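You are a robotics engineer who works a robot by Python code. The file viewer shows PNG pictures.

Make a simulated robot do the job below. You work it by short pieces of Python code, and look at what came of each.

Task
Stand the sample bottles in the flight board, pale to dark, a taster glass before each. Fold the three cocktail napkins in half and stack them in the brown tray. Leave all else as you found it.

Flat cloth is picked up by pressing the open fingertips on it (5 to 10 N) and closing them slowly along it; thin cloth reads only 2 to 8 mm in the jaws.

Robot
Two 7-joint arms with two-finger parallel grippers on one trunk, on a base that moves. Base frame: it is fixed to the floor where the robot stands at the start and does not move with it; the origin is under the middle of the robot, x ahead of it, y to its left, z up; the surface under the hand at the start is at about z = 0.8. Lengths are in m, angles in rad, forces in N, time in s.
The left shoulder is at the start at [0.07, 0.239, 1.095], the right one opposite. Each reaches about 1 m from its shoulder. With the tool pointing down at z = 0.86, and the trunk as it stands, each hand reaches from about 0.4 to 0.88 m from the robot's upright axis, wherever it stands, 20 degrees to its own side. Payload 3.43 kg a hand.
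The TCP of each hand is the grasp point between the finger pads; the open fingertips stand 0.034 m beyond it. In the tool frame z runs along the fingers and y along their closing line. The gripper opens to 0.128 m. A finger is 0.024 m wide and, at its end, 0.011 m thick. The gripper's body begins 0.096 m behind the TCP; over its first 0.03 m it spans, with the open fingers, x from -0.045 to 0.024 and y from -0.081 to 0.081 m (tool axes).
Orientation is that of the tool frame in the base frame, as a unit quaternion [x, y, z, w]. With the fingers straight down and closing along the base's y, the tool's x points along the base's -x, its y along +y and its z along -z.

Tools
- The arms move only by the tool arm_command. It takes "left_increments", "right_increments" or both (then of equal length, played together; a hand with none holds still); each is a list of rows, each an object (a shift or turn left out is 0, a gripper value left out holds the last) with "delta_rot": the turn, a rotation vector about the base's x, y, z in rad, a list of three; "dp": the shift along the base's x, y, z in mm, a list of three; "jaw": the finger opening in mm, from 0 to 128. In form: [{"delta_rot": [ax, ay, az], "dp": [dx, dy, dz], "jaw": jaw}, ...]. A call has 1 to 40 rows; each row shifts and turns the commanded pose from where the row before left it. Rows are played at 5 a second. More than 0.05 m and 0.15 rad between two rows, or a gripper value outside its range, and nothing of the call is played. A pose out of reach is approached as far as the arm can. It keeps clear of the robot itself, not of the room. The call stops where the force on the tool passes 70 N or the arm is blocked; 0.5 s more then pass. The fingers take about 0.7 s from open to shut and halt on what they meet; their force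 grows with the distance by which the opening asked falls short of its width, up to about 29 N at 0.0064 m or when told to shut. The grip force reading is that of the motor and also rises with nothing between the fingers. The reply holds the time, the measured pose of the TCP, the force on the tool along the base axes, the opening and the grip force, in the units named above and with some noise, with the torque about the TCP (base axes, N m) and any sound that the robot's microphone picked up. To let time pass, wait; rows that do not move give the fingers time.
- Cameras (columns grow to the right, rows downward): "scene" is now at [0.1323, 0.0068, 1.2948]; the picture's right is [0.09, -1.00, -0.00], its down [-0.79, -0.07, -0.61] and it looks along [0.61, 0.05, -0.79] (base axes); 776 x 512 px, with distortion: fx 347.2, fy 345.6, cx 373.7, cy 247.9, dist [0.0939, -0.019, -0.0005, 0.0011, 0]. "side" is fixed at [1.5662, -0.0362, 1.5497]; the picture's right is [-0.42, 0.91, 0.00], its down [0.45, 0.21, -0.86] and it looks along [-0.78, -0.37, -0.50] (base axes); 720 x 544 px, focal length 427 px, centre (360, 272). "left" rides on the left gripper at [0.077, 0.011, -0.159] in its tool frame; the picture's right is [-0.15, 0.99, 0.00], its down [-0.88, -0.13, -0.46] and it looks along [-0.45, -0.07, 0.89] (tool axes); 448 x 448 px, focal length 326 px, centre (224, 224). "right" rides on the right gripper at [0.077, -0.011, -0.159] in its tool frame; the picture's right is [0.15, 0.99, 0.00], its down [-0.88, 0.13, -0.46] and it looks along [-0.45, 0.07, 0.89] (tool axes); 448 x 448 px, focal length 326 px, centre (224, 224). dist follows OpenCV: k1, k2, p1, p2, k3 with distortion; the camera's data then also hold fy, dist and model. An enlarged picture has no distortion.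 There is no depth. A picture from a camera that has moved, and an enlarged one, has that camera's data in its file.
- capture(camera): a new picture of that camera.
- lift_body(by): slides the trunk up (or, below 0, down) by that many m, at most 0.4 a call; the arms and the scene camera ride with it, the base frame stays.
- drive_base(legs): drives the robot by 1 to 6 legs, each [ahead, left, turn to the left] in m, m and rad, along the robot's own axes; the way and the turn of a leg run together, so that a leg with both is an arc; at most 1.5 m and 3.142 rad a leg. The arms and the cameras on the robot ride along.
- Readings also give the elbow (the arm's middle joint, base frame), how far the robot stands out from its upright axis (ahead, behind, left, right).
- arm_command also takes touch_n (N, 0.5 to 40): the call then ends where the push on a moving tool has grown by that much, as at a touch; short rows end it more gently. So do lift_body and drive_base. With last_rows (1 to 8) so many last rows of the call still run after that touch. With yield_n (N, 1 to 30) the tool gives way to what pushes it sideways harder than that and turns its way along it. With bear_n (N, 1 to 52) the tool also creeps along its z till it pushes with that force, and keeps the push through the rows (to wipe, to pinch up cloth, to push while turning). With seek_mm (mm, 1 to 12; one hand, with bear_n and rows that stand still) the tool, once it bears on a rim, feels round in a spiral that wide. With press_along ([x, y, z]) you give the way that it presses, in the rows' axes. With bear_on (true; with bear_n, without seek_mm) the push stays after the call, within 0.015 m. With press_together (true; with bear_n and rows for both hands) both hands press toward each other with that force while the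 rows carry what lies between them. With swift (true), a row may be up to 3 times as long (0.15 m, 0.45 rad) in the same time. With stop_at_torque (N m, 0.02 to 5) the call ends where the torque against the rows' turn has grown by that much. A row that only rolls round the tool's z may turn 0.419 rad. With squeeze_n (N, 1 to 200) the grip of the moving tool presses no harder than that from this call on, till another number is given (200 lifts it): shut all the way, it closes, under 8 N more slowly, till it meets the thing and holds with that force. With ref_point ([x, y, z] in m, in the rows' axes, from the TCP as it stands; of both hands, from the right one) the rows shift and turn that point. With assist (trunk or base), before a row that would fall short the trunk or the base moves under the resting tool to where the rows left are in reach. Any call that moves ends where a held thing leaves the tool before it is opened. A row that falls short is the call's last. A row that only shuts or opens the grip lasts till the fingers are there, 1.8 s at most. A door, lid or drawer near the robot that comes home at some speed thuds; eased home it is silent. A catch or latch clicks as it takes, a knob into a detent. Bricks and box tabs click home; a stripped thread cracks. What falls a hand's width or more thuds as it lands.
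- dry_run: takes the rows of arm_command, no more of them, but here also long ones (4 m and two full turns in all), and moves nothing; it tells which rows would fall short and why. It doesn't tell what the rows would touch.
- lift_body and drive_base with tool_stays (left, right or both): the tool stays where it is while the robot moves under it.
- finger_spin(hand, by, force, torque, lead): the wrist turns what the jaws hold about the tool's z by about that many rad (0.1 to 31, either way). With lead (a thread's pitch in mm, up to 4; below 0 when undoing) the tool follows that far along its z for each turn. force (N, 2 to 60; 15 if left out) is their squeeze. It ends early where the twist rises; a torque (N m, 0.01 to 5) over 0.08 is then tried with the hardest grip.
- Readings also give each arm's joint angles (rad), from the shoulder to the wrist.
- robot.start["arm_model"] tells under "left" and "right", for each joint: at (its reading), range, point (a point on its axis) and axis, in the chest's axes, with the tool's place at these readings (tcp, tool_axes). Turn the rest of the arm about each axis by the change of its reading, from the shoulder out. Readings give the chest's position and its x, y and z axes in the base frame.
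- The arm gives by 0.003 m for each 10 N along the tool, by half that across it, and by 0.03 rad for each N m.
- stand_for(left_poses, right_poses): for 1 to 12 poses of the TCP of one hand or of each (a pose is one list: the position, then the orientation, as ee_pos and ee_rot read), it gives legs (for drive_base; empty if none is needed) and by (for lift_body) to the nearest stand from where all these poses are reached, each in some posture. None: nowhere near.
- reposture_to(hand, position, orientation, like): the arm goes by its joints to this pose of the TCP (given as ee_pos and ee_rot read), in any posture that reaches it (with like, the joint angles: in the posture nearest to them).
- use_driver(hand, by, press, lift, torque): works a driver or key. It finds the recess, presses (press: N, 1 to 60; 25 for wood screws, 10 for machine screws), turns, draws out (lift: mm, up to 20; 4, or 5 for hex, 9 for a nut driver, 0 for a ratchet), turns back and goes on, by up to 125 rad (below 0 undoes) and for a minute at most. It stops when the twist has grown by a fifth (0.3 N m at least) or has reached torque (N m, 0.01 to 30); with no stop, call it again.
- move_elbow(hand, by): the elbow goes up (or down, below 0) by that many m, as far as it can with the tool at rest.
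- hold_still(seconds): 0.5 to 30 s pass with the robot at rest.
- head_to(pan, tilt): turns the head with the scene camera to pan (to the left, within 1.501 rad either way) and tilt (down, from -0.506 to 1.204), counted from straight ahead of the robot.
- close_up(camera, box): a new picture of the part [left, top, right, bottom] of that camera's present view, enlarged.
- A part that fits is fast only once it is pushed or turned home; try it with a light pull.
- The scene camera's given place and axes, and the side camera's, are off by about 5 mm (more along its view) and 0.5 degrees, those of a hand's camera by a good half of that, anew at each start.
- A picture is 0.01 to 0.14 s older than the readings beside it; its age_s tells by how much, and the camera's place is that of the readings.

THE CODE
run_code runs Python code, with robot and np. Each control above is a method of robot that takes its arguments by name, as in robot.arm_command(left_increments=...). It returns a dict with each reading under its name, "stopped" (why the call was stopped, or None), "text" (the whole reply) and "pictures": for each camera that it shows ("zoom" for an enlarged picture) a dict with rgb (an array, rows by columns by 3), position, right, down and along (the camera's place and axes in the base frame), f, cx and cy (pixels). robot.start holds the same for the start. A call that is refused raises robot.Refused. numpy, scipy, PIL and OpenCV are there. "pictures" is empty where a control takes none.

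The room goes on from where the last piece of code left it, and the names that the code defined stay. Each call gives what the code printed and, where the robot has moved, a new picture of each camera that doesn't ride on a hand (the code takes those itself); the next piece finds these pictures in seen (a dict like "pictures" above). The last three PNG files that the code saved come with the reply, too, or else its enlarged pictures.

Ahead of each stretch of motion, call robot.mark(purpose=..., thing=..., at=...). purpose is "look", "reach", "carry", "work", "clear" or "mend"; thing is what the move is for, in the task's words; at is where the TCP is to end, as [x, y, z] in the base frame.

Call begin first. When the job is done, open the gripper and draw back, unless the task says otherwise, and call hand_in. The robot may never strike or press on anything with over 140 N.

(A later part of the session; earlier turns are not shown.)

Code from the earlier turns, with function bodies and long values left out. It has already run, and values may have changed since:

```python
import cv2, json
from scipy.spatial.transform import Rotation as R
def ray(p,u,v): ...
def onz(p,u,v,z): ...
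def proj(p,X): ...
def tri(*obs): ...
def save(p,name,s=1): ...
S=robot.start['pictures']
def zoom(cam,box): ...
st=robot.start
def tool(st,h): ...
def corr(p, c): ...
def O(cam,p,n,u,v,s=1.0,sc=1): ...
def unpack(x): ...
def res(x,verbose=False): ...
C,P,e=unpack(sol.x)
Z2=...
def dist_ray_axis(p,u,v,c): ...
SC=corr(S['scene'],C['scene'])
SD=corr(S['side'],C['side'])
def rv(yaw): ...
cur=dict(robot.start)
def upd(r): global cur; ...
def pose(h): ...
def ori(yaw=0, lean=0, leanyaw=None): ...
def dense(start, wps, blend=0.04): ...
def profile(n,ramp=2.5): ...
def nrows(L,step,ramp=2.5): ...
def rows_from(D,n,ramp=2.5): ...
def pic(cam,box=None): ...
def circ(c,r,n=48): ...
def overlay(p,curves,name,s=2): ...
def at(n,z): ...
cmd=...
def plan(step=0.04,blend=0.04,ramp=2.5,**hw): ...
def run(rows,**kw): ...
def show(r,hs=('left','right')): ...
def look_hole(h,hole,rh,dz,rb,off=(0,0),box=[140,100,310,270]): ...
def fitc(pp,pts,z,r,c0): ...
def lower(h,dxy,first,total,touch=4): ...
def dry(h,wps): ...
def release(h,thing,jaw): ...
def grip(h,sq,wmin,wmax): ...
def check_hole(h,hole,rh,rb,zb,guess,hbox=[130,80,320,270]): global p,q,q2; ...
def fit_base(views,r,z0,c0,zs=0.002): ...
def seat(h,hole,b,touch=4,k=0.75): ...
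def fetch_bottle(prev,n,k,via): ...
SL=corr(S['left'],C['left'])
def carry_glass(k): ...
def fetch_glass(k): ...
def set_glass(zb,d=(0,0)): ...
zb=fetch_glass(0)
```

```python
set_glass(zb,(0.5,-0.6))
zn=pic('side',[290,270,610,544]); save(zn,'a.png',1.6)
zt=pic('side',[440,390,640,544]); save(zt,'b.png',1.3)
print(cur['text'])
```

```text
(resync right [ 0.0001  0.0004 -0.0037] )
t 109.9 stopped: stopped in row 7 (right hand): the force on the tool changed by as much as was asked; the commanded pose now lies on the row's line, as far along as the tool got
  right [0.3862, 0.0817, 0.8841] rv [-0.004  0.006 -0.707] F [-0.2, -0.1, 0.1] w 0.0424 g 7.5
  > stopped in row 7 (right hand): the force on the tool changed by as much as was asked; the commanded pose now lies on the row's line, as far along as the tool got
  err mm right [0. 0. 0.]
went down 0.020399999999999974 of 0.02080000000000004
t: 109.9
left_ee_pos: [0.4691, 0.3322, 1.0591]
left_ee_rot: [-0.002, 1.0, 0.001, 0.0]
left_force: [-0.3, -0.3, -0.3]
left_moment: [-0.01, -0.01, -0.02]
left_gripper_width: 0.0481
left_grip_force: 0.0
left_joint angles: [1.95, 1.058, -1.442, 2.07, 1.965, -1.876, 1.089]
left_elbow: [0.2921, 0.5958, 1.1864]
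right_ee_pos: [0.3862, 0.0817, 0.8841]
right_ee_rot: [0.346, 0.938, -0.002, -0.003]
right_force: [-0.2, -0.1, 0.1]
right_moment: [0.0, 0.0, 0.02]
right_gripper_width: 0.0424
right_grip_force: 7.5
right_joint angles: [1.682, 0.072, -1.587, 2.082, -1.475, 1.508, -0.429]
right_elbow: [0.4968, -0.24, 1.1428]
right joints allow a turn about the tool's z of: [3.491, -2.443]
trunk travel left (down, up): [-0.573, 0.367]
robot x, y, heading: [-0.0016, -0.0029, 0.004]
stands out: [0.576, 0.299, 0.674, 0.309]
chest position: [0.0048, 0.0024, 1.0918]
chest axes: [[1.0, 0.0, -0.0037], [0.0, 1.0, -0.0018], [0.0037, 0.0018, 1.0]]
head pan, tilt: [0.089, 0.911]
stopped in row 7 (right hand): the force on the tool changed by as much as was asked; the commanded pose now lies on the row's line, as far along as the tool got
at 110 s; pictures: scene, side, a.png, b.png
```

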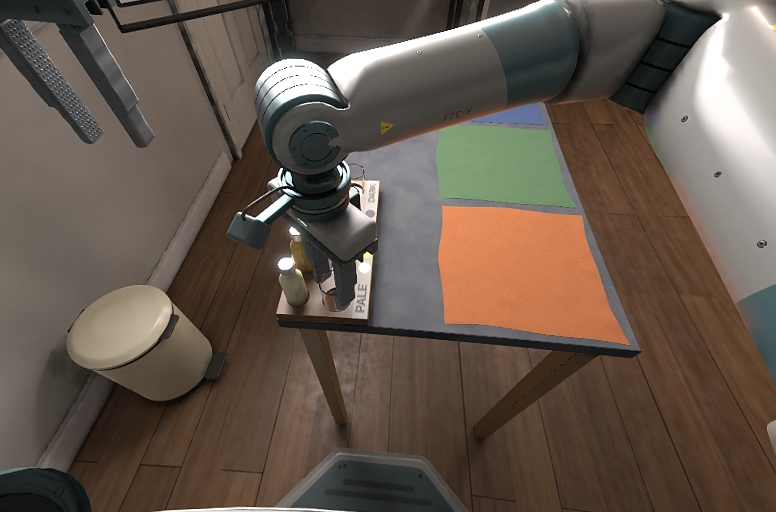

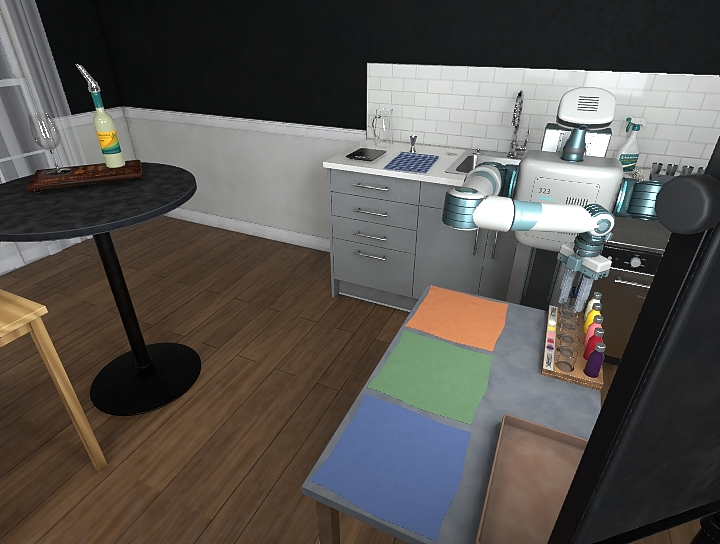

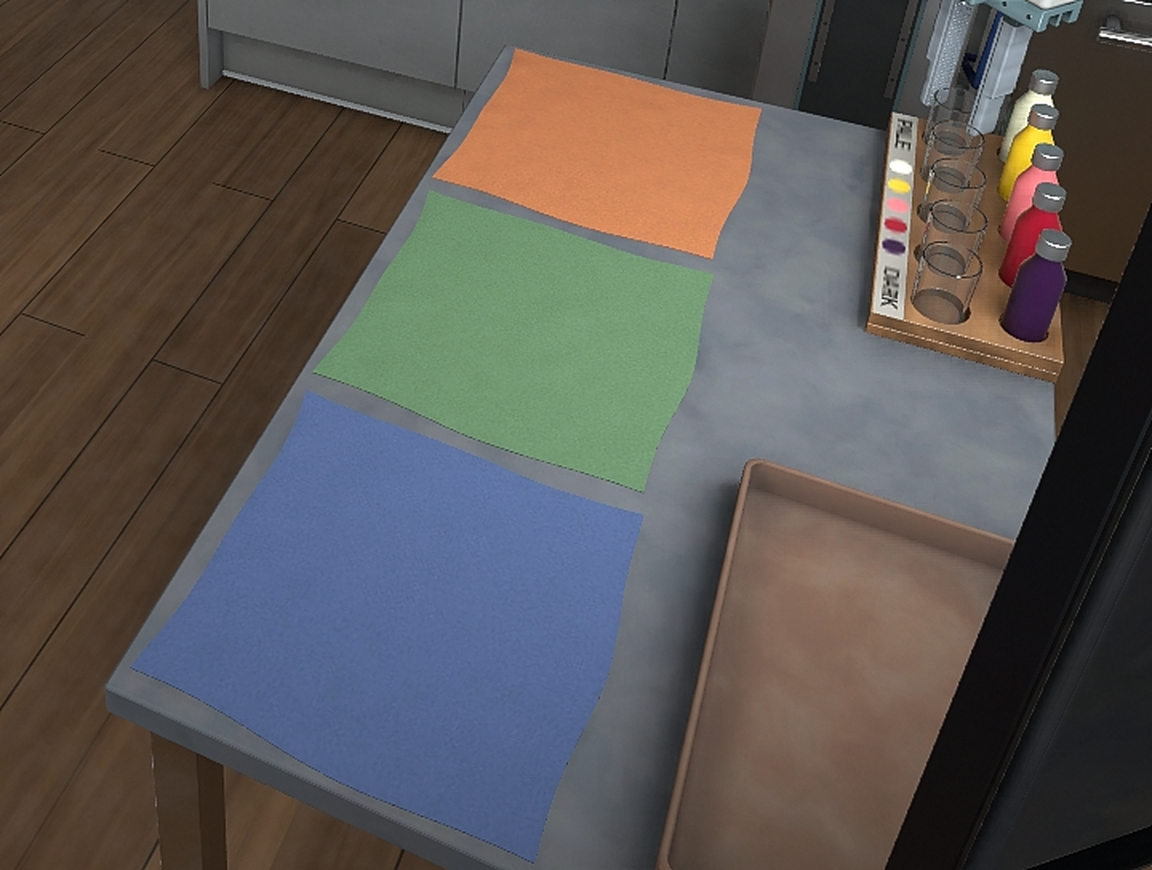

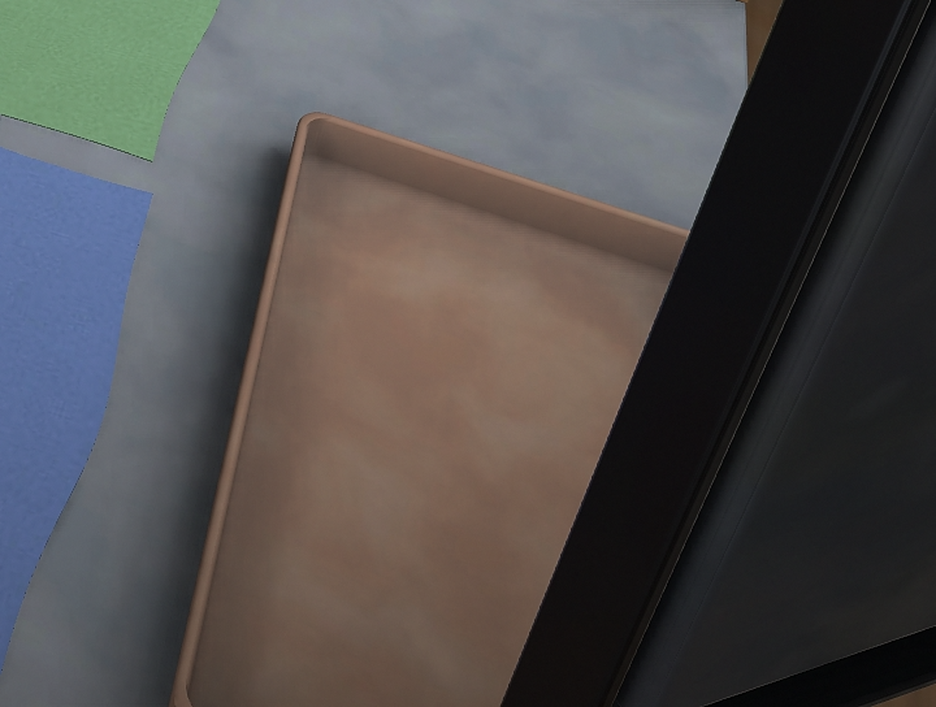

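```python
N={'orange':[(515,49),(761,109),(713,258),(433,177)],'green':[(431,191),(713,273),(644,492),(313,372)],'blue':[(308,393),(643,515),(535,862),(130,667)]}
NC={k:np.array([onz(zn,u/1.6,v/1.6,0.8005) for u,v in c]) for k,c in N.items()}
for k,c in NC.items(): print(k,c[:,:2].round(4).tolist(),c.mean(0),[round(float(np.linalg.norm(c[i]-c[i-1])),4) for i in range(4)])
print('tray near-right rim',tri((zt,308/1.3,117/1.3),(Z2,466,245)))
print('tray far-right rim',tri((zt,180/1.3,705/1.3),(Z2,470,53)))
for z in (0.825,0.83): print([onz(Z2,u,v,z) for u,v in((217,235),(468,246),(472,51),(266,45))])
print('floor edge',onz(zt,500/1.3,220/1.3,0.804),onz(zt,500/1.3,170/1.3,0.827))
print('table corners',onz(zn,105/1.6,685/1.6,0.8),onz(zn,507/1.6,45/1.6,0.8))
print('base front',onz(SC,385,452,0.25),onz(SC,385,452,0.3),onz(SC,278,503,0.28))
print('legs', onz(SC,341,424,0), onz(SC,480,438,0), onz(zn,190/1.6,750/1.6,0.75))
print('right things', onz(SC,697,200,0), onz(SC,765,298,0), onz(SC,578,93,0), onz(SC,595,85,0), onz(SC,470,68,0))
print('round base edge',[onz(SD,u,v,0) for u,v in((200,370),(170,405),(120,416),(185,390))])
print('round top edge',[onz(SD,u,v,1.05) for u,v in((197,182),(160,212),(100,230),(0,240))],[onz(SD,u,v,0.95) for u,v in((197,182),(160,212),(100,230),(0,240))])
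print('counter',onz(SD,323,163,0.9),onz(SD,500,190,0.9))
```

```text
orange [[0.3643, -0.3334], [0.3715, -0.0818], [0.6181, -0.0864], [0.6106, -0.3374]] [ 0.4911 -0.2098  0.8005] [0.2463, 0.2516, 0.2466, 0.2512]
green [[0.631, -0.3321], [0.6373, -0.0831], [0.8862, -0.0873], [0.8785, -0.3385]] [ 0.7582 -0.2103  0.8005] [0.2476, 0.2491, 0.2489, 0.2513]
blue [[0.8995, -0.3333], [0.9057, -0.0839], [1.1535, -0.0883], [1.1462, -0.3404]] [ 1.0262 -0.2114  0.8005] [0.2467, 0.2494, 0.2479, 0.2522]
tray near-right rim (array([ 0.861 , -0.0265,  0.8333]), [0.0012, 0.0012])
tray far-right rim (array([ 1.1483, -0.027 ,  0.8338]), [0.0001, 0.0001])
[array([0.8736, 0.15  , 0.825 ]), array([ 0.8731, -0.0297,  0.825 ]), array([ 1.1717, -0.0293,  0.825 ]), array([1.1702, 0.1503, 0.825 ])]
[array([0.8656, 0.1484, 0.83  ]), array([ 0.8651, -0.0294,  0.83  ]), array([ 1.1605, -0.029 ,  0.83  ]), array([1.159 , 0.1487, 0.83  ])]
floor edge [0.8569 0.0639 0.804 ] [0.8498 0.0587 0.827 ]
table corners [ 1.1622 -0.3481  0.8   ] [ 0.3593 -0.3436  0.8   ]
base front [ 0.2736 -0.0104  0.25  ] [ 0.2668 -0.0099  0.3   ] [0.1545 0.2268 0.28  ]
legs [0.3734 0.1368 0.    ] [ 0.3744 -0.3142  0.    ] [ 1.1499 -0.2995  0.75  ]
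right things [ 1.5354 -1.4489  0.    ] [ 0.9916 -1.4479  0.    ] [ 2.5262 -1.1548  0.    ] [ 2.6285 -1.2857  0.    ] [ 2.8573 -0.4798  0.    ]
round base edge [array([ 0.3959, -1.495 ,  0.    ]), array([ 0.6384, -1.4547, -0.    ]), array([ 0.7835, -1.6125,  0.    ]), array([ 0.5358, -1.4615,  0.    ])]
round top edge [array([ 0.4216, -1.2339,  1.05  ]), array([ 0.6973, -1.1262,  1.05  ]), array([ 0.8688, -1.1739,  1.05  ]), array([ 1.0271, -1.36  ,  1.05  ])] [array([ 0.1928, -1.4717,  0.95  ]), array([ 0.5235, -1.3425,  0.95  ]), array([ 0.7292, -1.3997,  0.95  ]), array([ 0.919, -1.623,  0.95 ])]
counter [-0.4674 -1.2006  0.9   ] [-0.418  -0.2456  0.9   ]
at 110 s; pictures: none, as the robot has not moved
```

```python
STAND=(0.76,-0.67,np.pi/2)
def W2R(pos,rot,S_=STAND):
    Rz=R.from_euler('z',-S_[2]); return Rz.apply(np.array(pos)-[S_[0],S_[1],0]), Rz*rot
def cori(h,lean=0,yaw=0):
    # world orientation for the cloth grip: closing along world y, camera outward; lean>0: fingers point to +y
    return R.from_euler('z',yaw)*R.from_euler('x',lean)*ori(0 if h=='left' else np.pi)
def tip2tcp(tip,rot): return np.array(tip)-rot.apply([0,0,0.034])
HS=0.095
def both(cx,y,z,lean=0):
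    return {h:(tip2tcp([cx+s*HS,y,z],cori(h,lean)),cori(h,lean)) for h,s in(('left',-1),('right',1))}
def dry2(seq,first=None,xf=None):
    out={}
    for h in('left','right'):
        pp,rr=cmd[h]; rows=[]
        L=(first[h] if first else [])+[xf(*s[h]) if xf else s[h] for s in seq]
        for x,o in L:
            rows.append({'dp':list((np.array(x)-pp)*1000),'delta_rot':list((o*rr.inv()).as_rotvec())}); pp,rr=np.array(x),o
        out[h+'_increments']=rows
    return robot.dry_run(**out)['text']
first={'left':[(cmd['left'][0],ori(-0.5))],'right':[(cmd['right'][0]+[0,0,0.09],cmd['right'][1])]}
for name,cx in(('orange',0.491),('green',0.758),('blue',1.026)):
    seq=[both(cx,-0.21,0.96),both(cx,-0.21,0.80),both(cx,-0.21,0.96),both(1.003,-0.05,0.97,0.4),both(1.003,0.12,0.97,0.6),both(1.003,0.12,0.90,0.6),both(1.003,0.02,0.812,0.6),both(1.003,0.0,0.9,0.6)]
    print(name,dry2(seq,first,W2R))
ze=pic('side',[300,440,400,520]); save(ze,'a.png',1.3)
for z in (0.9,1.0,1.05,1.1): print(z,proj(SD,[0.5424,-1.7248,z]))
```

```text
orange left hand would fall short: row 5, 6, 7, 8, 9 (row 5: the arm would meet the other arm; short by 0.226 m and 0.157 rad; the last pose is in reach with the trunk moved by 0.1 m; with assist the robot looks for a place from which the rows are in reach)
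right hand would fall short: row 5, 6, 7, 8, 9 (row 5: joint 7 at its end (1 is at the shoulder); short by 0.376 m and 0.297 rad; another posture of the arm reaches the last pose; with assist the robot looks for a place from which the rows are in reach)
green left hand would fall short: row 5, 6, 8, 9 (row 5: the arm would meet the other arm; short by 0.146 m and 0.192 rad; the last pose is in reach with the trunk moved by 0.1 m; with assist the robot looks for a place from which the rows are in reach)
right hand would fall short: row 3, 4, 5, 6, 7, 8, 9 (row 3: joint 6, 7 at its end (1 is at the shoulder); short by 0.101 m and 0.0 rad; another posture of the arm reaches the last pose; with assist the robot looks for a place from which the rows are in reach)
blue right hand would fall short: row 2, 3, 4, 5, 6, 7, 8, 9 (row 2: joint 6, 7 at its end (1 is at the shoulder); short by 0.076 m and 0.384 rad; another posture of the arm reaches the last pose; with assist the robot looks for a place from which the rows are in reach)
0.9 [[ 89.9299 210.214 ]]
1.0 [[ 82.0091 186.5146]]
1.05 [[ 77.8712 174.1338]]
1.1 [[ 73.6077 161.3775]]
at 110 s; pictures: scene, side, a.png
```

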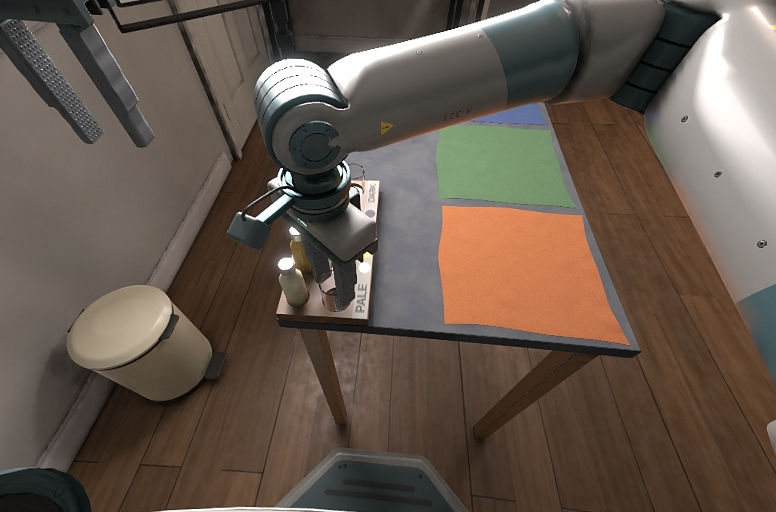

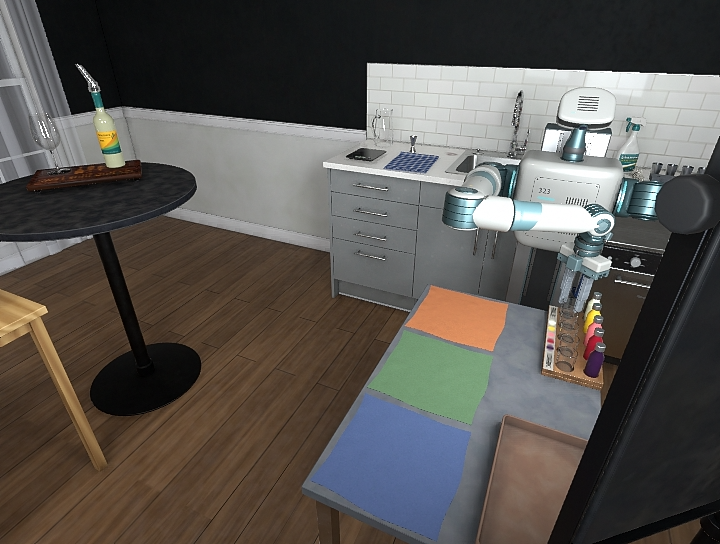

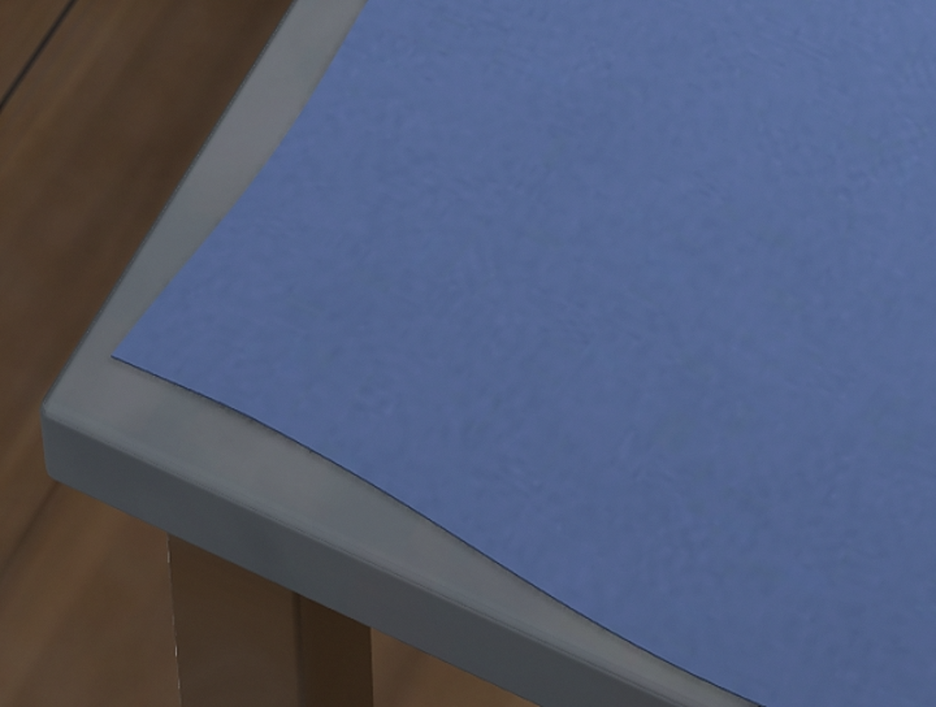

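```python
def cori(h,lean=0,yaw=0): return R.from_euler('z',yaw)*R.from_euler('x',lean)*ori(0)
import re
def short(t): return t.replace('; with assist the robot looks for a place from which the rows are in reach','').replace(' (1 is at the shoulder)','')
first={'left':[(cmd['left'][0],ori(-0.5))],'right':[(cmd['right'][0]+[0,0,0.09],cmd['right'][1])]}
for S_ in ((0.76,-0.68,np.pi/2),(0.9,-0.68,np.pi/2)):
  for name,cx in(('orange',0.491),('green',0.758),('blue',1.026)):
    if S_[0]>0.8 and name=='orange': continue
    seq=[both(cx,-0.21,0.96),both(cx,-0.21,0.80),both(cx,-0.21,0.96),both(1.003,-0.05,0.97,0.4),both(1.003,0.12,0.97,0.6),both(1.003,0.12,0.90,0.6),both(1.003,0.02,0.812,0.6),both(1.003,0.0,0.9,0.6)]
    print(S_,name,short(dry2(seq,first,lambda a,b:W2R(a,b,S_))))
```

```text
(0.76, -0.68, 1.5707963267948966) orange every row is in reach
(0.76, -0.68, 1.5707963267948966) green every row is in reach
(0.76, -0.68, 1.5707963267948966) blue every row is in reach
(0.9, -0.68, 1.5707963267948966) green every row is in reach
(0.9, -0.68, 1.5707963267948966) blue every row is in reach
at 110 s; pictures: scene, side
```

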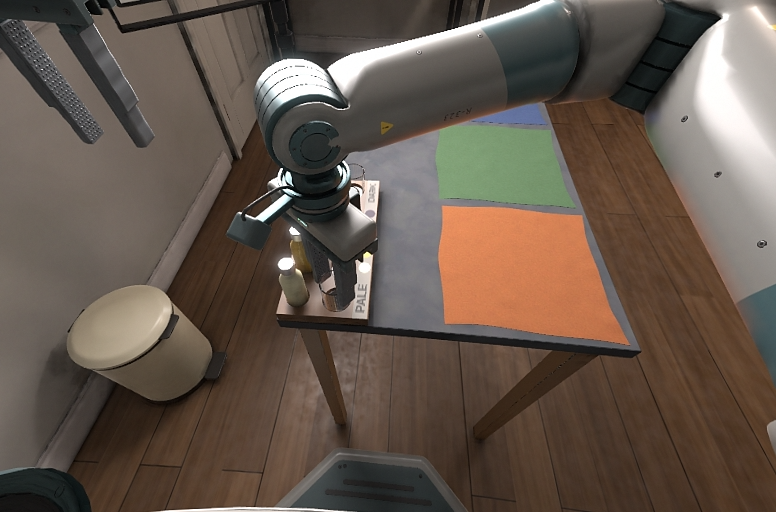

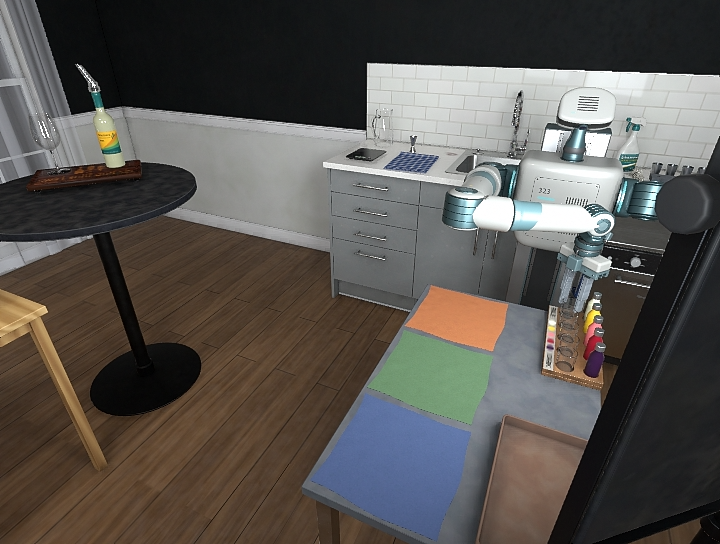

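```python
STAND=(0.76,-0.68,np.pi/2)
release('right','taster glass',54)
tp={h:W2R(*v,STAND) for h,v in both(0.491,-0.21,0.965).items()}
c=cmd['right'][0].copy()
robot.mark(purpose='clear',thing='taster glass',at=list(tp['right'][0]))
rows=plan(left=[(tp['left'][0],tp['left'][1],56)],right=[([c[0],c[1],0.985],),(tp['right'][0],tp['right'][1],56)],step=0.036,blend=0.03,ramp=3)
t=robot.dry_run(**rows)['text']; print(len(rows['left_increments']),t)
assert 'every row' in t
r=run(rows)
robot.mark(purpose='look',thing='brown tray and the stand behind it',at=list(tp['right'][0]))
r=upd(robot.head_to(pan=0.0,tilt=0.62)); print(r['text'])
V1=pic('scene'); save(pic('side',[530,280,630,400]),'a.png')
```

```text
t 110.2 stopped: None
  right [0.3863, 0.0815, 0.8842] rv [-0.004  0.006 -0.707] F [0.8, 0.3, 0.1] w 0.0542 g 0.0
  err mm right [ 0.1 -0.2  0.1]
16 every row is in reach
t 114.4 stopped: None
  left [0.4683, 0.3662, 0.9973] rv [-0.007  0.002 -1.578] F [-0.2, 0.2, -0.2] w 0.0565 g 0.0
  right [0.4703, 0.1739, 0.9995] rv [-0.004 -0.009 -1.568] F [-0.1, 0.0, 0.4] w 0.0554 g 0.1
  err mm left [-1.7  2.2 -1.7]
  err mm right [ 0.3 -0.1  0.5]
t: 115.6
left_ee_pos: [0.4682, 0.3663, 0.9974]
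left_ee_rot: [0.71, 0.705, -0.003, -0.001]
left_force: [0.2, 0.1, -0.5]
left_moment: [0.0, 0.03, 0.01]
left_gripper_width: 0.0565
left_grip_force: 0.1
left_joint angles: [1.724, 1.155, -1.326, 2.122, 1.836, -1.862, -0.564]
left_elbow: [0.2685, 0.6182, 1.1336]
right_ee_pos: [0.4703, 0.1738, 0.9995]
right_ee_rot: [0.706, 0.708, -0.002, 0.004]
right_force: [-0.2, 0.0, 0.0]
right_moment: [-0.05, -0.03, 0.03]
right_gripper_width: 0.0554
right_grip_force: 0.0
right_joint angles: [1.885, -0.099, -1.529, 1.578, -1.264, 1.583, 0.11]
right_elbow: [0.4718, -0.1637, 1.2253]
trunk travel left (down, up): [-0.573, 0.367]
robot x, y, heading: [-0.0016, -0.0029, 0.004]
stands out: [0.557, 0.299, 0.699, 0.303]
chest position: [0.003, 0.0014, 1.0918]
chest axes: [[1.0, 0.0, -0.0037], [0.0, 1.0, -0.0022], [0.0037, 0.0022, 1.0]]
head pan, tilt: [0.002, 0.62]
at 116 s; pictures: scene, side, a.png
```

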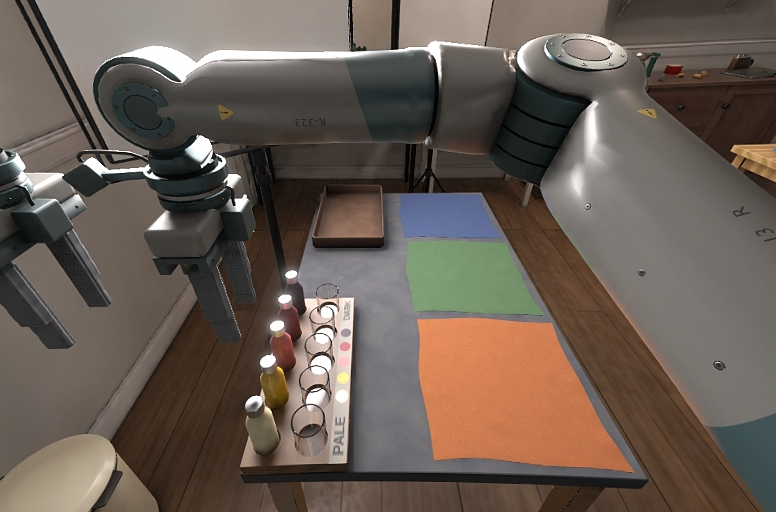

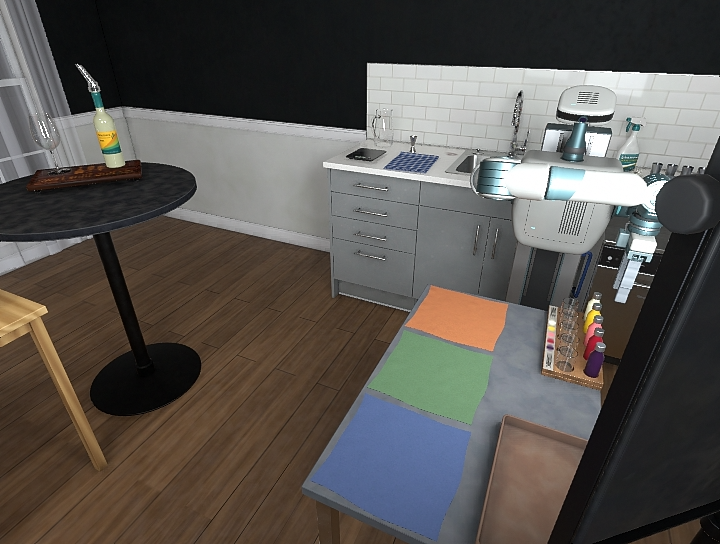

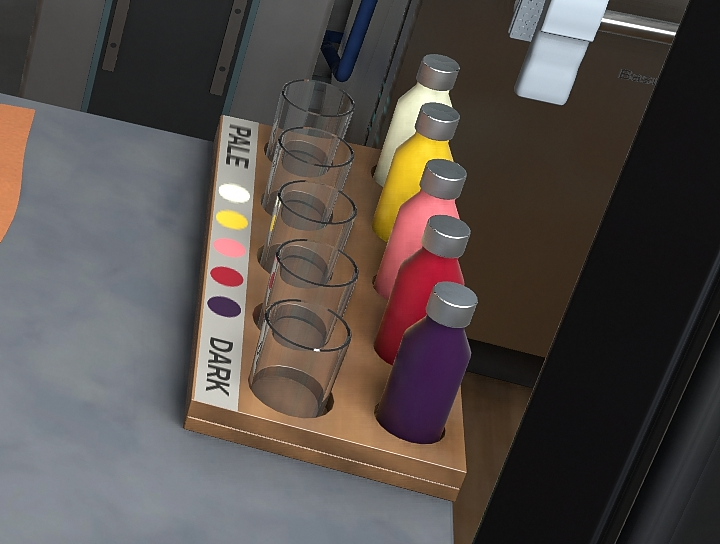

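```python
def xline(a,b):
    (o1,d1),(o2,d2)=a,b
    t=np.linalg.solve(np.stack([d1[:2],-d2[:2]],1),(o2-o1)[:2]); return o1+t[0]*d1,o2+t[1]*d2
for uv in((585,437),(625,350),(668,240),(548,540)): print(uv,xline(ray(SD,*uv),ray(V1,350,30)))
print('pole',xline(ray(V1,262,170),ray(SL,289,277)),xline(ray(V1,283,280),ray(SL,289,277)))
za=pic('scene',[0,0,420,280]); save(za,'a.png',1.5)
zc=pic('side',[520,150,720,544]); save(zc,'b.png',1.5)
```

```text
(585, 437) (array([1.171 , 0.0535, 1.1537]), array([1.171 , 0.0535, 1.2337]))
(625, 350) (array([1.1864, 0.0543, 1.2912]), array([1.1864, 0.0543, 1.2325]))
(668, 240) (array([1.1843, 0.0542, 1.4033]), array([1.1843, 0.0542, 1.2327]))
(548, 540) (array([1.1829, 0.0541, 0.9667]), array([1.1829, 0.0541, 1.2328]))
pole (array([1.0081, 0.2871, 0.9437]), array([1.0081, 0.2871, 0.4154])) (array([0.9718, 0.2807, 0.5957]), array([0.9718, 0.2807, 0.4634]))
at 116 s; pictures: a.png, b.png
```

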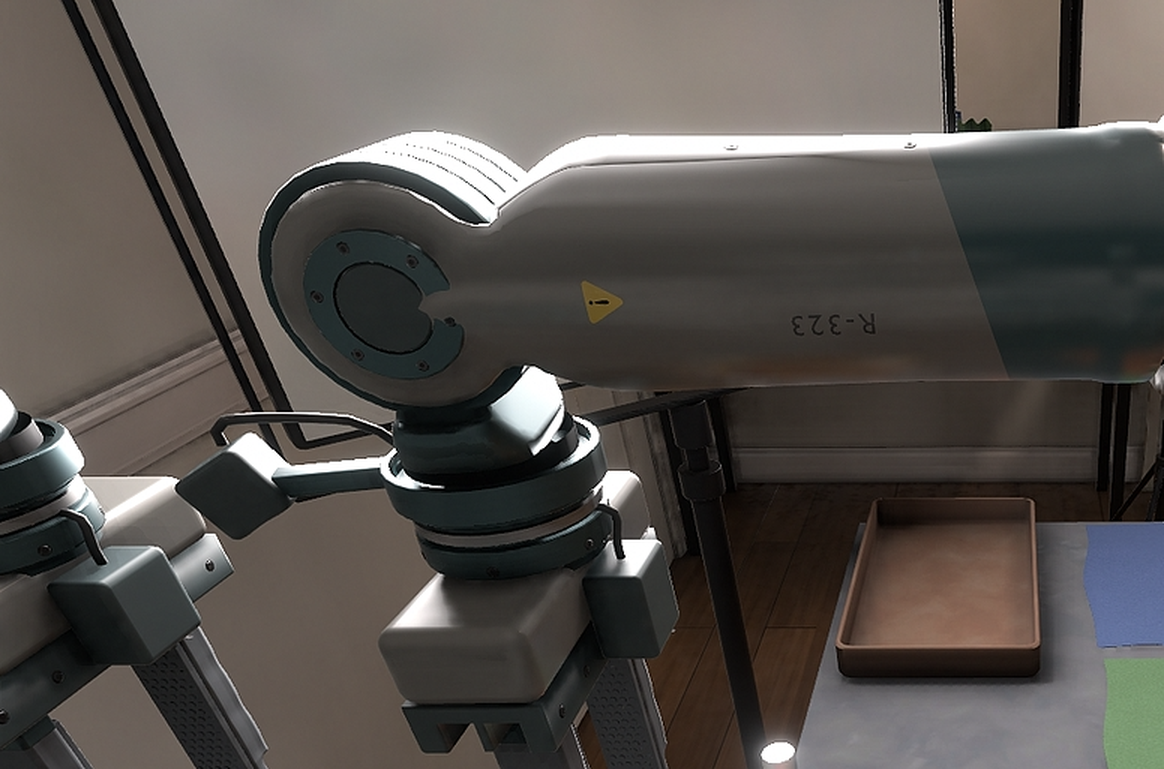

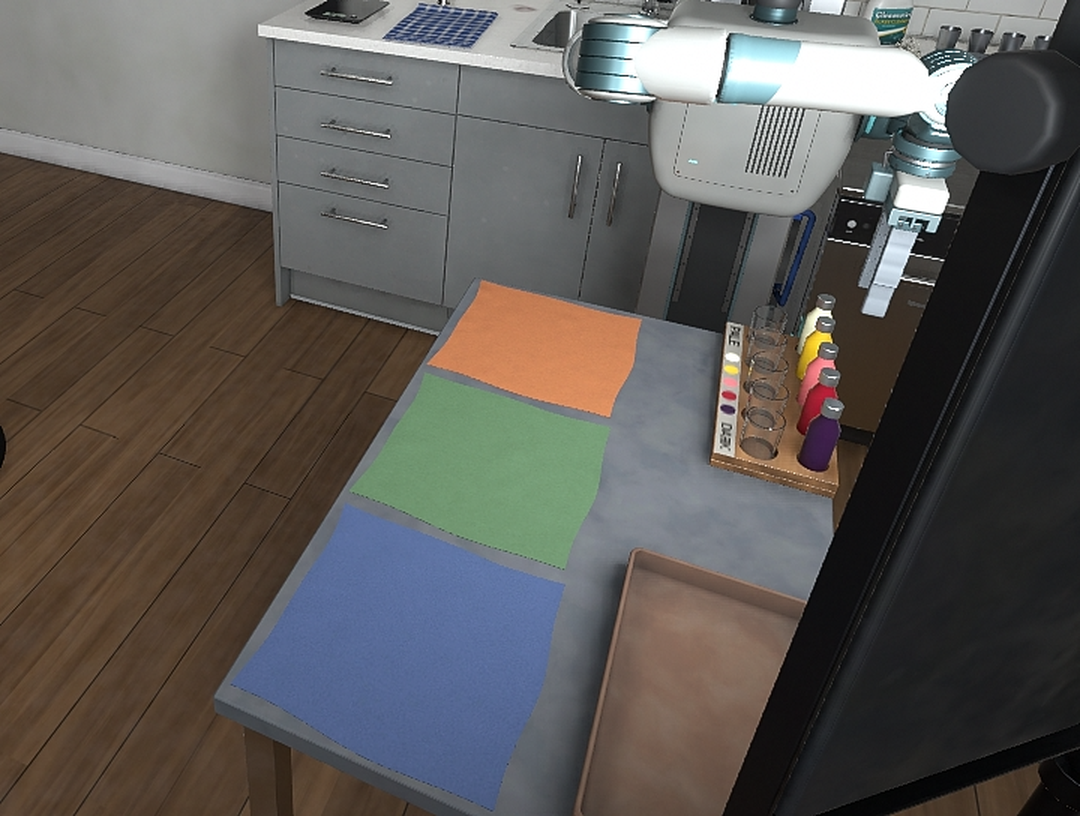

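```python
robot.mark(purpose='reach',thing='orange cocktail napkin',at=[0.396,-0.21,0.834])
r=upd(robot.drive_base(legs=[[0,-0.30,0],[0,-0.22,0.5236]])); print(r['text'])
```

```text
t: 119.7
left_ee_pos: [0.2862, 0.043, 0.9981]
left_ee_rot: [0.512, 0.859, -0.002, 0.005]
left_force: [0.5, 0.3, -1.1]
left_moment: [0.01, 0.01, 0.02]
left_gripper_width: 0.0565
left_grip_force: 0.1
left_joint angles: [1.724, 1.161, -1.323, 2.124, 1.834, -1.855, -0.565]
left_elbow: [-0.0115, 0.169, 1.1293]
right_ee_pos: [0.3795, -0.1237, 0.9998]
right_ee_rot: [0.509, 0.861, -0.002, 0.004]
right_force: [0.7, 0.1, 0.8]
right_moment: [-0.01, 0.03, 0.01]
right_gripper_width: 0.0554
right_grip_force: 0.0
right_joint angles: [1.883, -0.099, -1.529, 1.576, -1.264, 1.583, 0.11]
right_elbow: [0.5461, -0.4209, 1.2245]
trunk travel left (down, up): [-0.573, 0.367]
robot x, y, heading: [0.053, -0.5018, 0.498]
stands out: [0.557, 0.299, 0.7, 0.302]
chest position: [0.0547, -0.499, 1.0927]
chest axes: [[0.8776, 0.4793, -0.0038], [-0.4793, 0.8776, -0.0025], [0.0021, 0.004, 1.0]]
head pan, tilt: [0.002, 0.62]
at 120 s; pictures: scene, side
```

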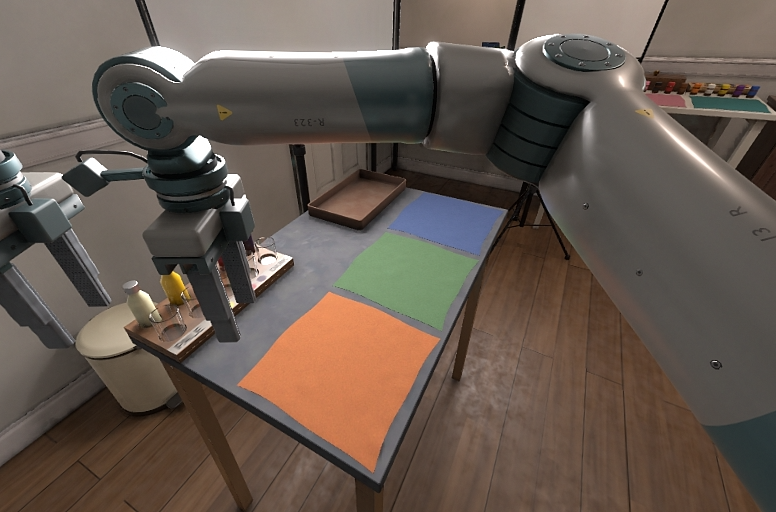

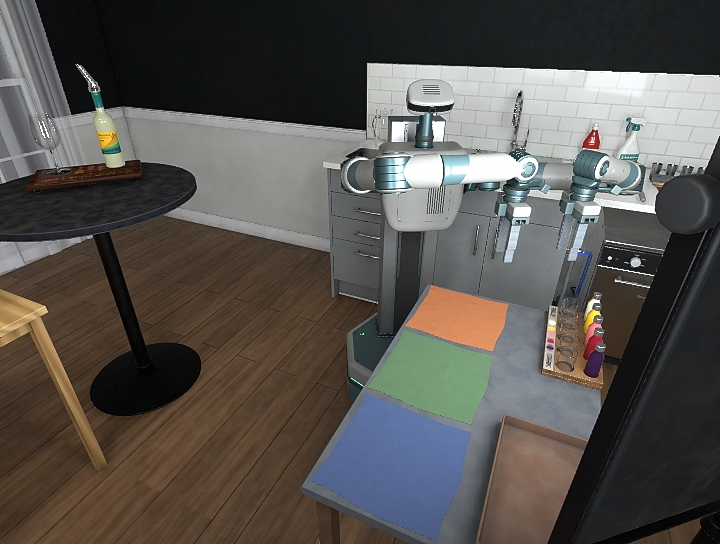

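```python
V2=pic('scene'); V2z=pic('scene',[100,0,450,230])
def sim(S_,legs):
    x,y,th=S_
    for a,l,t in legs:
        for i in range(200):
            thm=th+t/400; x+=(a*np.cos(thm)-l*np.sin(thm))/200; y+=(a*np.sin(thm)+l*np.cos(thm))/200; th+=t/200
    return np.array([x,y,th])
S0=cur['robot x, y, heading']; dth=np.pi/2-S0[2]
l1=[0,-0.41*dth,dth]; e=sim(S0,[l1]); l2=[-0.68-e[1],-(0.76-e[0]),0]; print(e,l2)
l1[2]*=1.025; l1[1]*=1.015; l2[1]*=1.015
r=upd(robot.drive_base(legs=[l1,l2])); print(r['text'])
for h in('left','right'): cmd[h]=list(pose(h))
V3=pic('scene'); save(V2z,'a.png',1.3)
```

```text
[ 0.4132 -0.716   1.5708] [np.float64(0.03595579626177414), np.float64(-0.34679830873671286), 0]
t: 125.2
left_ee_pos: [0.3767, -0.2022, 0.9981]
left_ee_rot: [-0.024, 1.0, 0.0, 0.004]
left_force: [-0.3, 0.5, 0.4]
left_moment: [0.02, 0.06, -0.05]
left_gripper_width: 0.0565
left_grip_force: 0.1
left_joint angles: [1.724, 1.159, -1.323, 2.124, 1.834, -1.857, -0.564]
left_elbow: [0.135, -0.4158, 1.1334]
right_ee_pos: [0.569, -0.1891, 0.9996]
right_ee_rot: [-0.029, 1.0, 0.001, 0.003]
right_force: [-0.2, -0.1, -0.5]
right_moment: [0.0, 0.02, 0.04]
right_gripper_width: 0.0554
right_grip_force: 0.0
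right_joint angles: [1.883, -0.098, -1.529, 1.578, -1.264, 1.583, 0.11]
right_elbow: [0.9071, -0.167, 1.224]
trunk travel left (down, up): [-0.573, 0.367]
robot x, y, heading: [0.7665, -0.6493, 1.624]
stands out: [0.557, 0.299, 0.699, 0.303]
chest position: [0.7651, -0.6439, 1.0914]
chest axes: [[-0.0542, 0.9985, -0.0038], [-0.9985, -0.0542, -0.0015], [-0.0017, 0.0037, 1.0]]
head pan, tilt: [0.002, 0.62]
cut short: leg 1
at 125 s; pictures: scene, side, a.png
```

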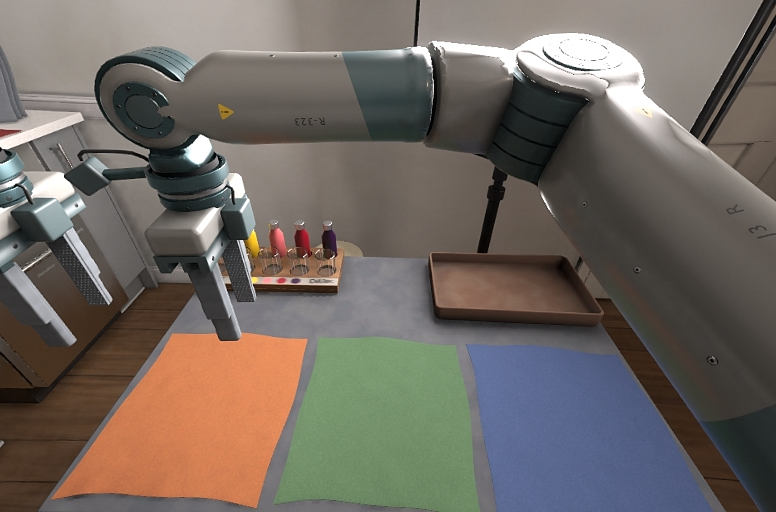

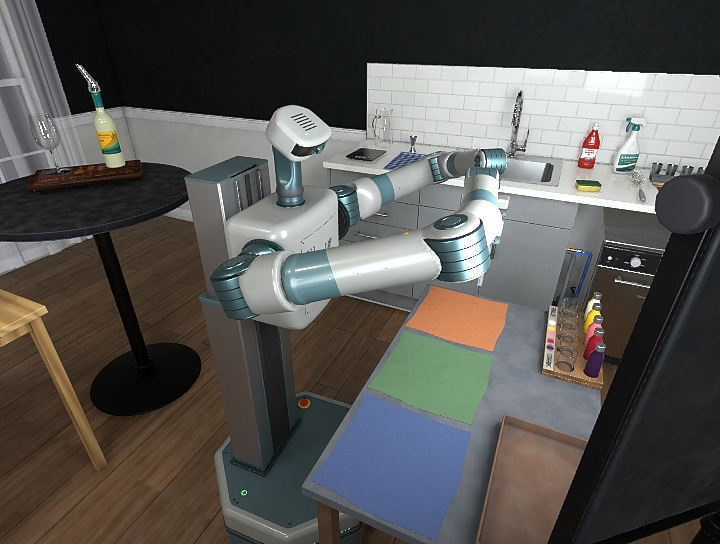

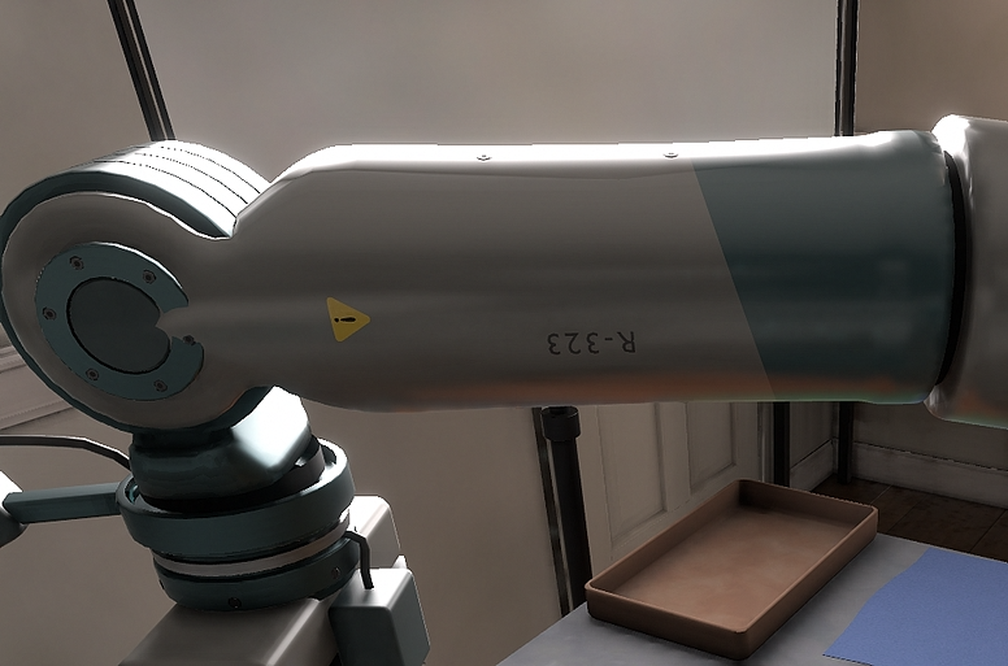

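```python
print(r['stopped'],[k for k in r if k not in st])
SDn=pic('side')
a=S['side']['rgb'].astype(int); b=SDn['rgb'].astype(int)
zn2=pic('side',[290,270,610,544])
for nm,box in(('table corner',(40,400,130,470)),('tray',(440,270,620,420)),('board',(530,130,690,250))):
    x0,y0,x1,y1=box
    A=cv2.cvtColor(zn['rgb'],cv2.COLOR_RGB2GRAY)[y0:y1,x0:x1].astype(np.float32); Bq=cv2.cvtColor(zn2['rgb'],cv2.COLOR_RGB2GRAY)[y0:y1,x0:x1].astype(np.float32)
    print(nm,cv2.phaseCorrelate(A,Bq))
V3z=pic('scene',[20,200,776,512])
cv=[c for c in NC.values()]+[np.array([[0.855,-0.029,0.833],[1.152,-0.029,0.833],[1.152,0.148,0.833],[0.855,0.148,0.833]]),circ(P['hg4'],0.0218)]
overlay(V3,cv,'a.png',2)
print('right edge',xline(ray(V2z,846/1.3,60/1.3),ray(V1,350,30)),xline(ray(V3,735,65),ray(V1,350,30)),xline(ray(V3,735,65),ray(V2z,846/1.3,60/1.3)))
print('left edge',xline(ray(V3,417,20),ray(za,135/1.5,80/1.5)),xline(ray(V3,417,20),ray(V2z,150/1.3,90/1.3)))
print('pole',xline(ray(V3,495,200),ray(V1,262,170)))
```

```text
None ['cut short']
table corner ((-0.11551733956542876, 0.006794004853055924), 0.9399807170585349)
tray ((0.02826218270155323, 0.03792279712962454), 0.9670080175752993)
board ((-0.004722858106561034, -0.000563356972996587), 0.9916211425264676)
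right edge (array([1.2079, 0.0555, 1.2424]), array([1.2079, 0.0555, 1.2309])) (array([1.2004, 0.0551, 1.2172]), array([1.2004, 0.0551, 1.2314])) (array([1.1965, 0.0501, 1.2181]), array([1.1965, 0.0501, 1.2431]))
left edge (array([0.8122, 0.5021, 1.2535]), array([0.8122, 0.5021, 1.2611])) (array([0.8124, 0.5065, 1.2532]), array([0.8124, 0.5065, 1.2315]))
pole (array([1.0214, 0.2916, 0.8966]), array([1.0214, 0.2916, 0.938 ]))
at 125 s; pictures: a.png
```

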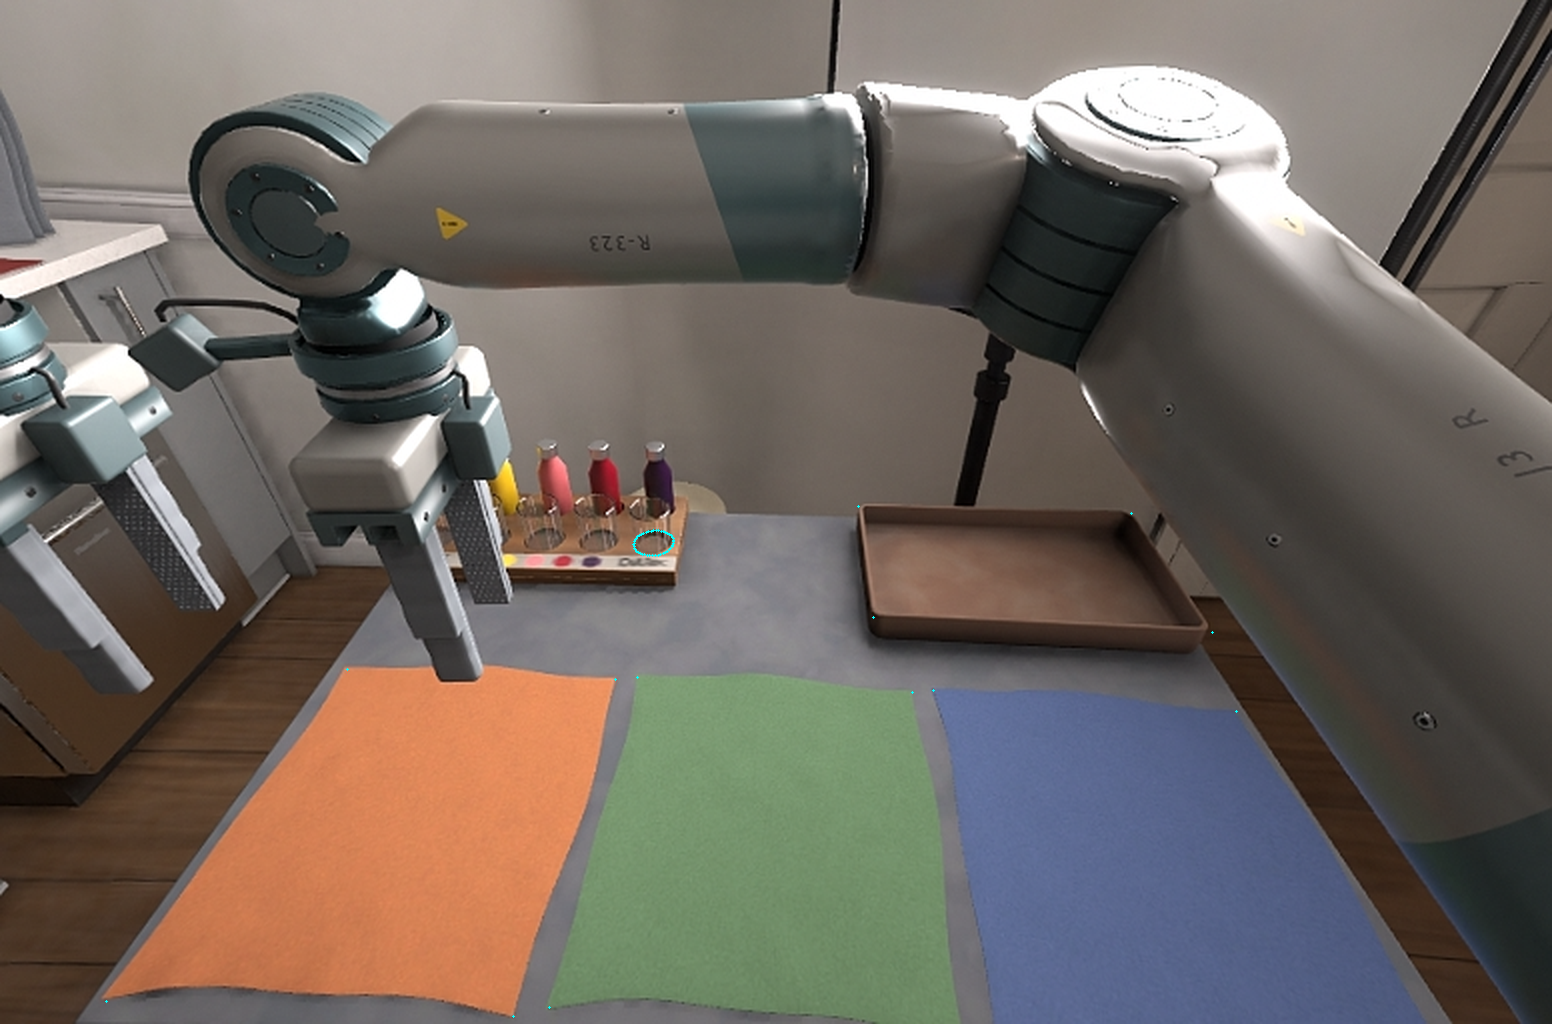

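```python
def topview(p,x0,x1,y0,y1,z,res=0.001):
    xs=np.arange(x0,x1,res); ys=np.arange(y1,y0,-res); X,Y=np.meshgrid(xs,ys)
    uv=proj(p,np.stack([X.ravel(),Y.ravel(),np.full(X.size,z)],1)).reshape(*X.shape,2).astype(np.float32)
    return cv2.remap(p['rgb'],uv[...,0]-0.5,uv[...,1]-0.5,cv2.INTER_LINEAR),xs,ys
tv,xs,ys=topview(zn2,0.33,1.2,-0.37,0.19,0.8005)
hsv=cv2.cvtColor(tv,cv2.COLOR_RGB2HSV)
HUE={'orange':(5,18),'green':(45,70),'blue':(105,118)}
MID={}
for k,(h0,h1) in HUE.items():
    m=((hsv[...,0]>=h0)&(hsv[...,0]<=h1)&(hsv[...,1]>(110 if k=='orange' else 65))&(hsv[...,2]>90)&(ys[:,None]<-0.06)&(ys[:,None]>-0.343)).astype(np.uint8)
    m=cv2.morphologyEx(m,cv2.MORPH_OPEN,np.ones((3,3),np.uint8))
    n,lab,stt,cen=cv2.connectedComponentsWithStats(m); i=1+np.argmax(stt[1:,4]); m=lab==i
    cx=xs[0]+cen[i][0]*0.001; cy=ys[0]-cen[i][1]*0.001
    out=[]
    for dx in(-0.11,-0.095,-0.05,0,0.05,0.095,0.11):
        col=np.where(m[:,int(round((cx+dx-xs[0])*1000))])[0]; out.append((round(ys[col[0]],3),round(ys[col[-1]],3),round((ys[col[0]]+ys[col[-1]])/2,4)))
    row=np.where(m[int(round((ys[0]-cy)*1000))])[0]
    print(k,round(cx,4),round(cy,4),'x at mid',xs[row[0]].round(3),xs[row[-1]].round(3),np.array(out).tolist()); MID[k]=(cx,cy)
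save(tv,'a.png',1.3)
pl=pic('left'); pr=pic('right')
cv=[NC['orange'],np.array([[0.491+s*0.095,-0.21,0.8005] for s in(-1,1)])]
overlay(pl,cv,'b.png'); overlay(pr,cv,'c.png')
```

```text
orange 0.4946 -0.2056 x at mid 0.372 0.622 [[-0.083, -0.328, -0.2055], [-0.083, -0.326, -0.2045], [-0.081, -0.326, -0.2035], [-0.078, -0.328, -0.203], [-0.084, -0.328, -0.206], [-0.088, -0.334, -0.211], [-0.088, -0.336, -0.212]]
Traceback (most recent call last):
  File "code44", line 17, in <module>
    col=np.where(m[:,int(round((cx+dx-xs[0])*1000))])[0]; out.append((round(ys[col[0]],3),round(ys[col[-1]],3),round((ys[col[0]]+ys[col[-1]])/2,4)))
                                                                               ~~~^^^
IndexError: index 0 is out of bounds for axis 0 with size 0
at 125 s; pictures: none, as the robot has not moved
```

```python
for k,c in NC.items():
    m=c.mean(0); print(k,hsv[int((ys[0]-m[1])*1000),int((m[0]-xs[0])*1000)])
print('table',hsv[int((ys[0]-0.0)*1000),int((0.75-xs[0])*1000)])
save(tv,'a.png',1.3)
pl=pic('left'); pr=pic('right')
cv=[NC['orange'],np.array([[0.491+s*0.095,-0.21,0.8005] for s in(-1,1)])]
overlay(pl,cv,'b.png'); overlay(pr,cv,'c.png')
```

```text
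orange [ 11 144 202]
green [ 61  63 149]
blue [111 105 153]
table [106  27 143]
at 125 s; pictures: a.png, b.png, c.png
```

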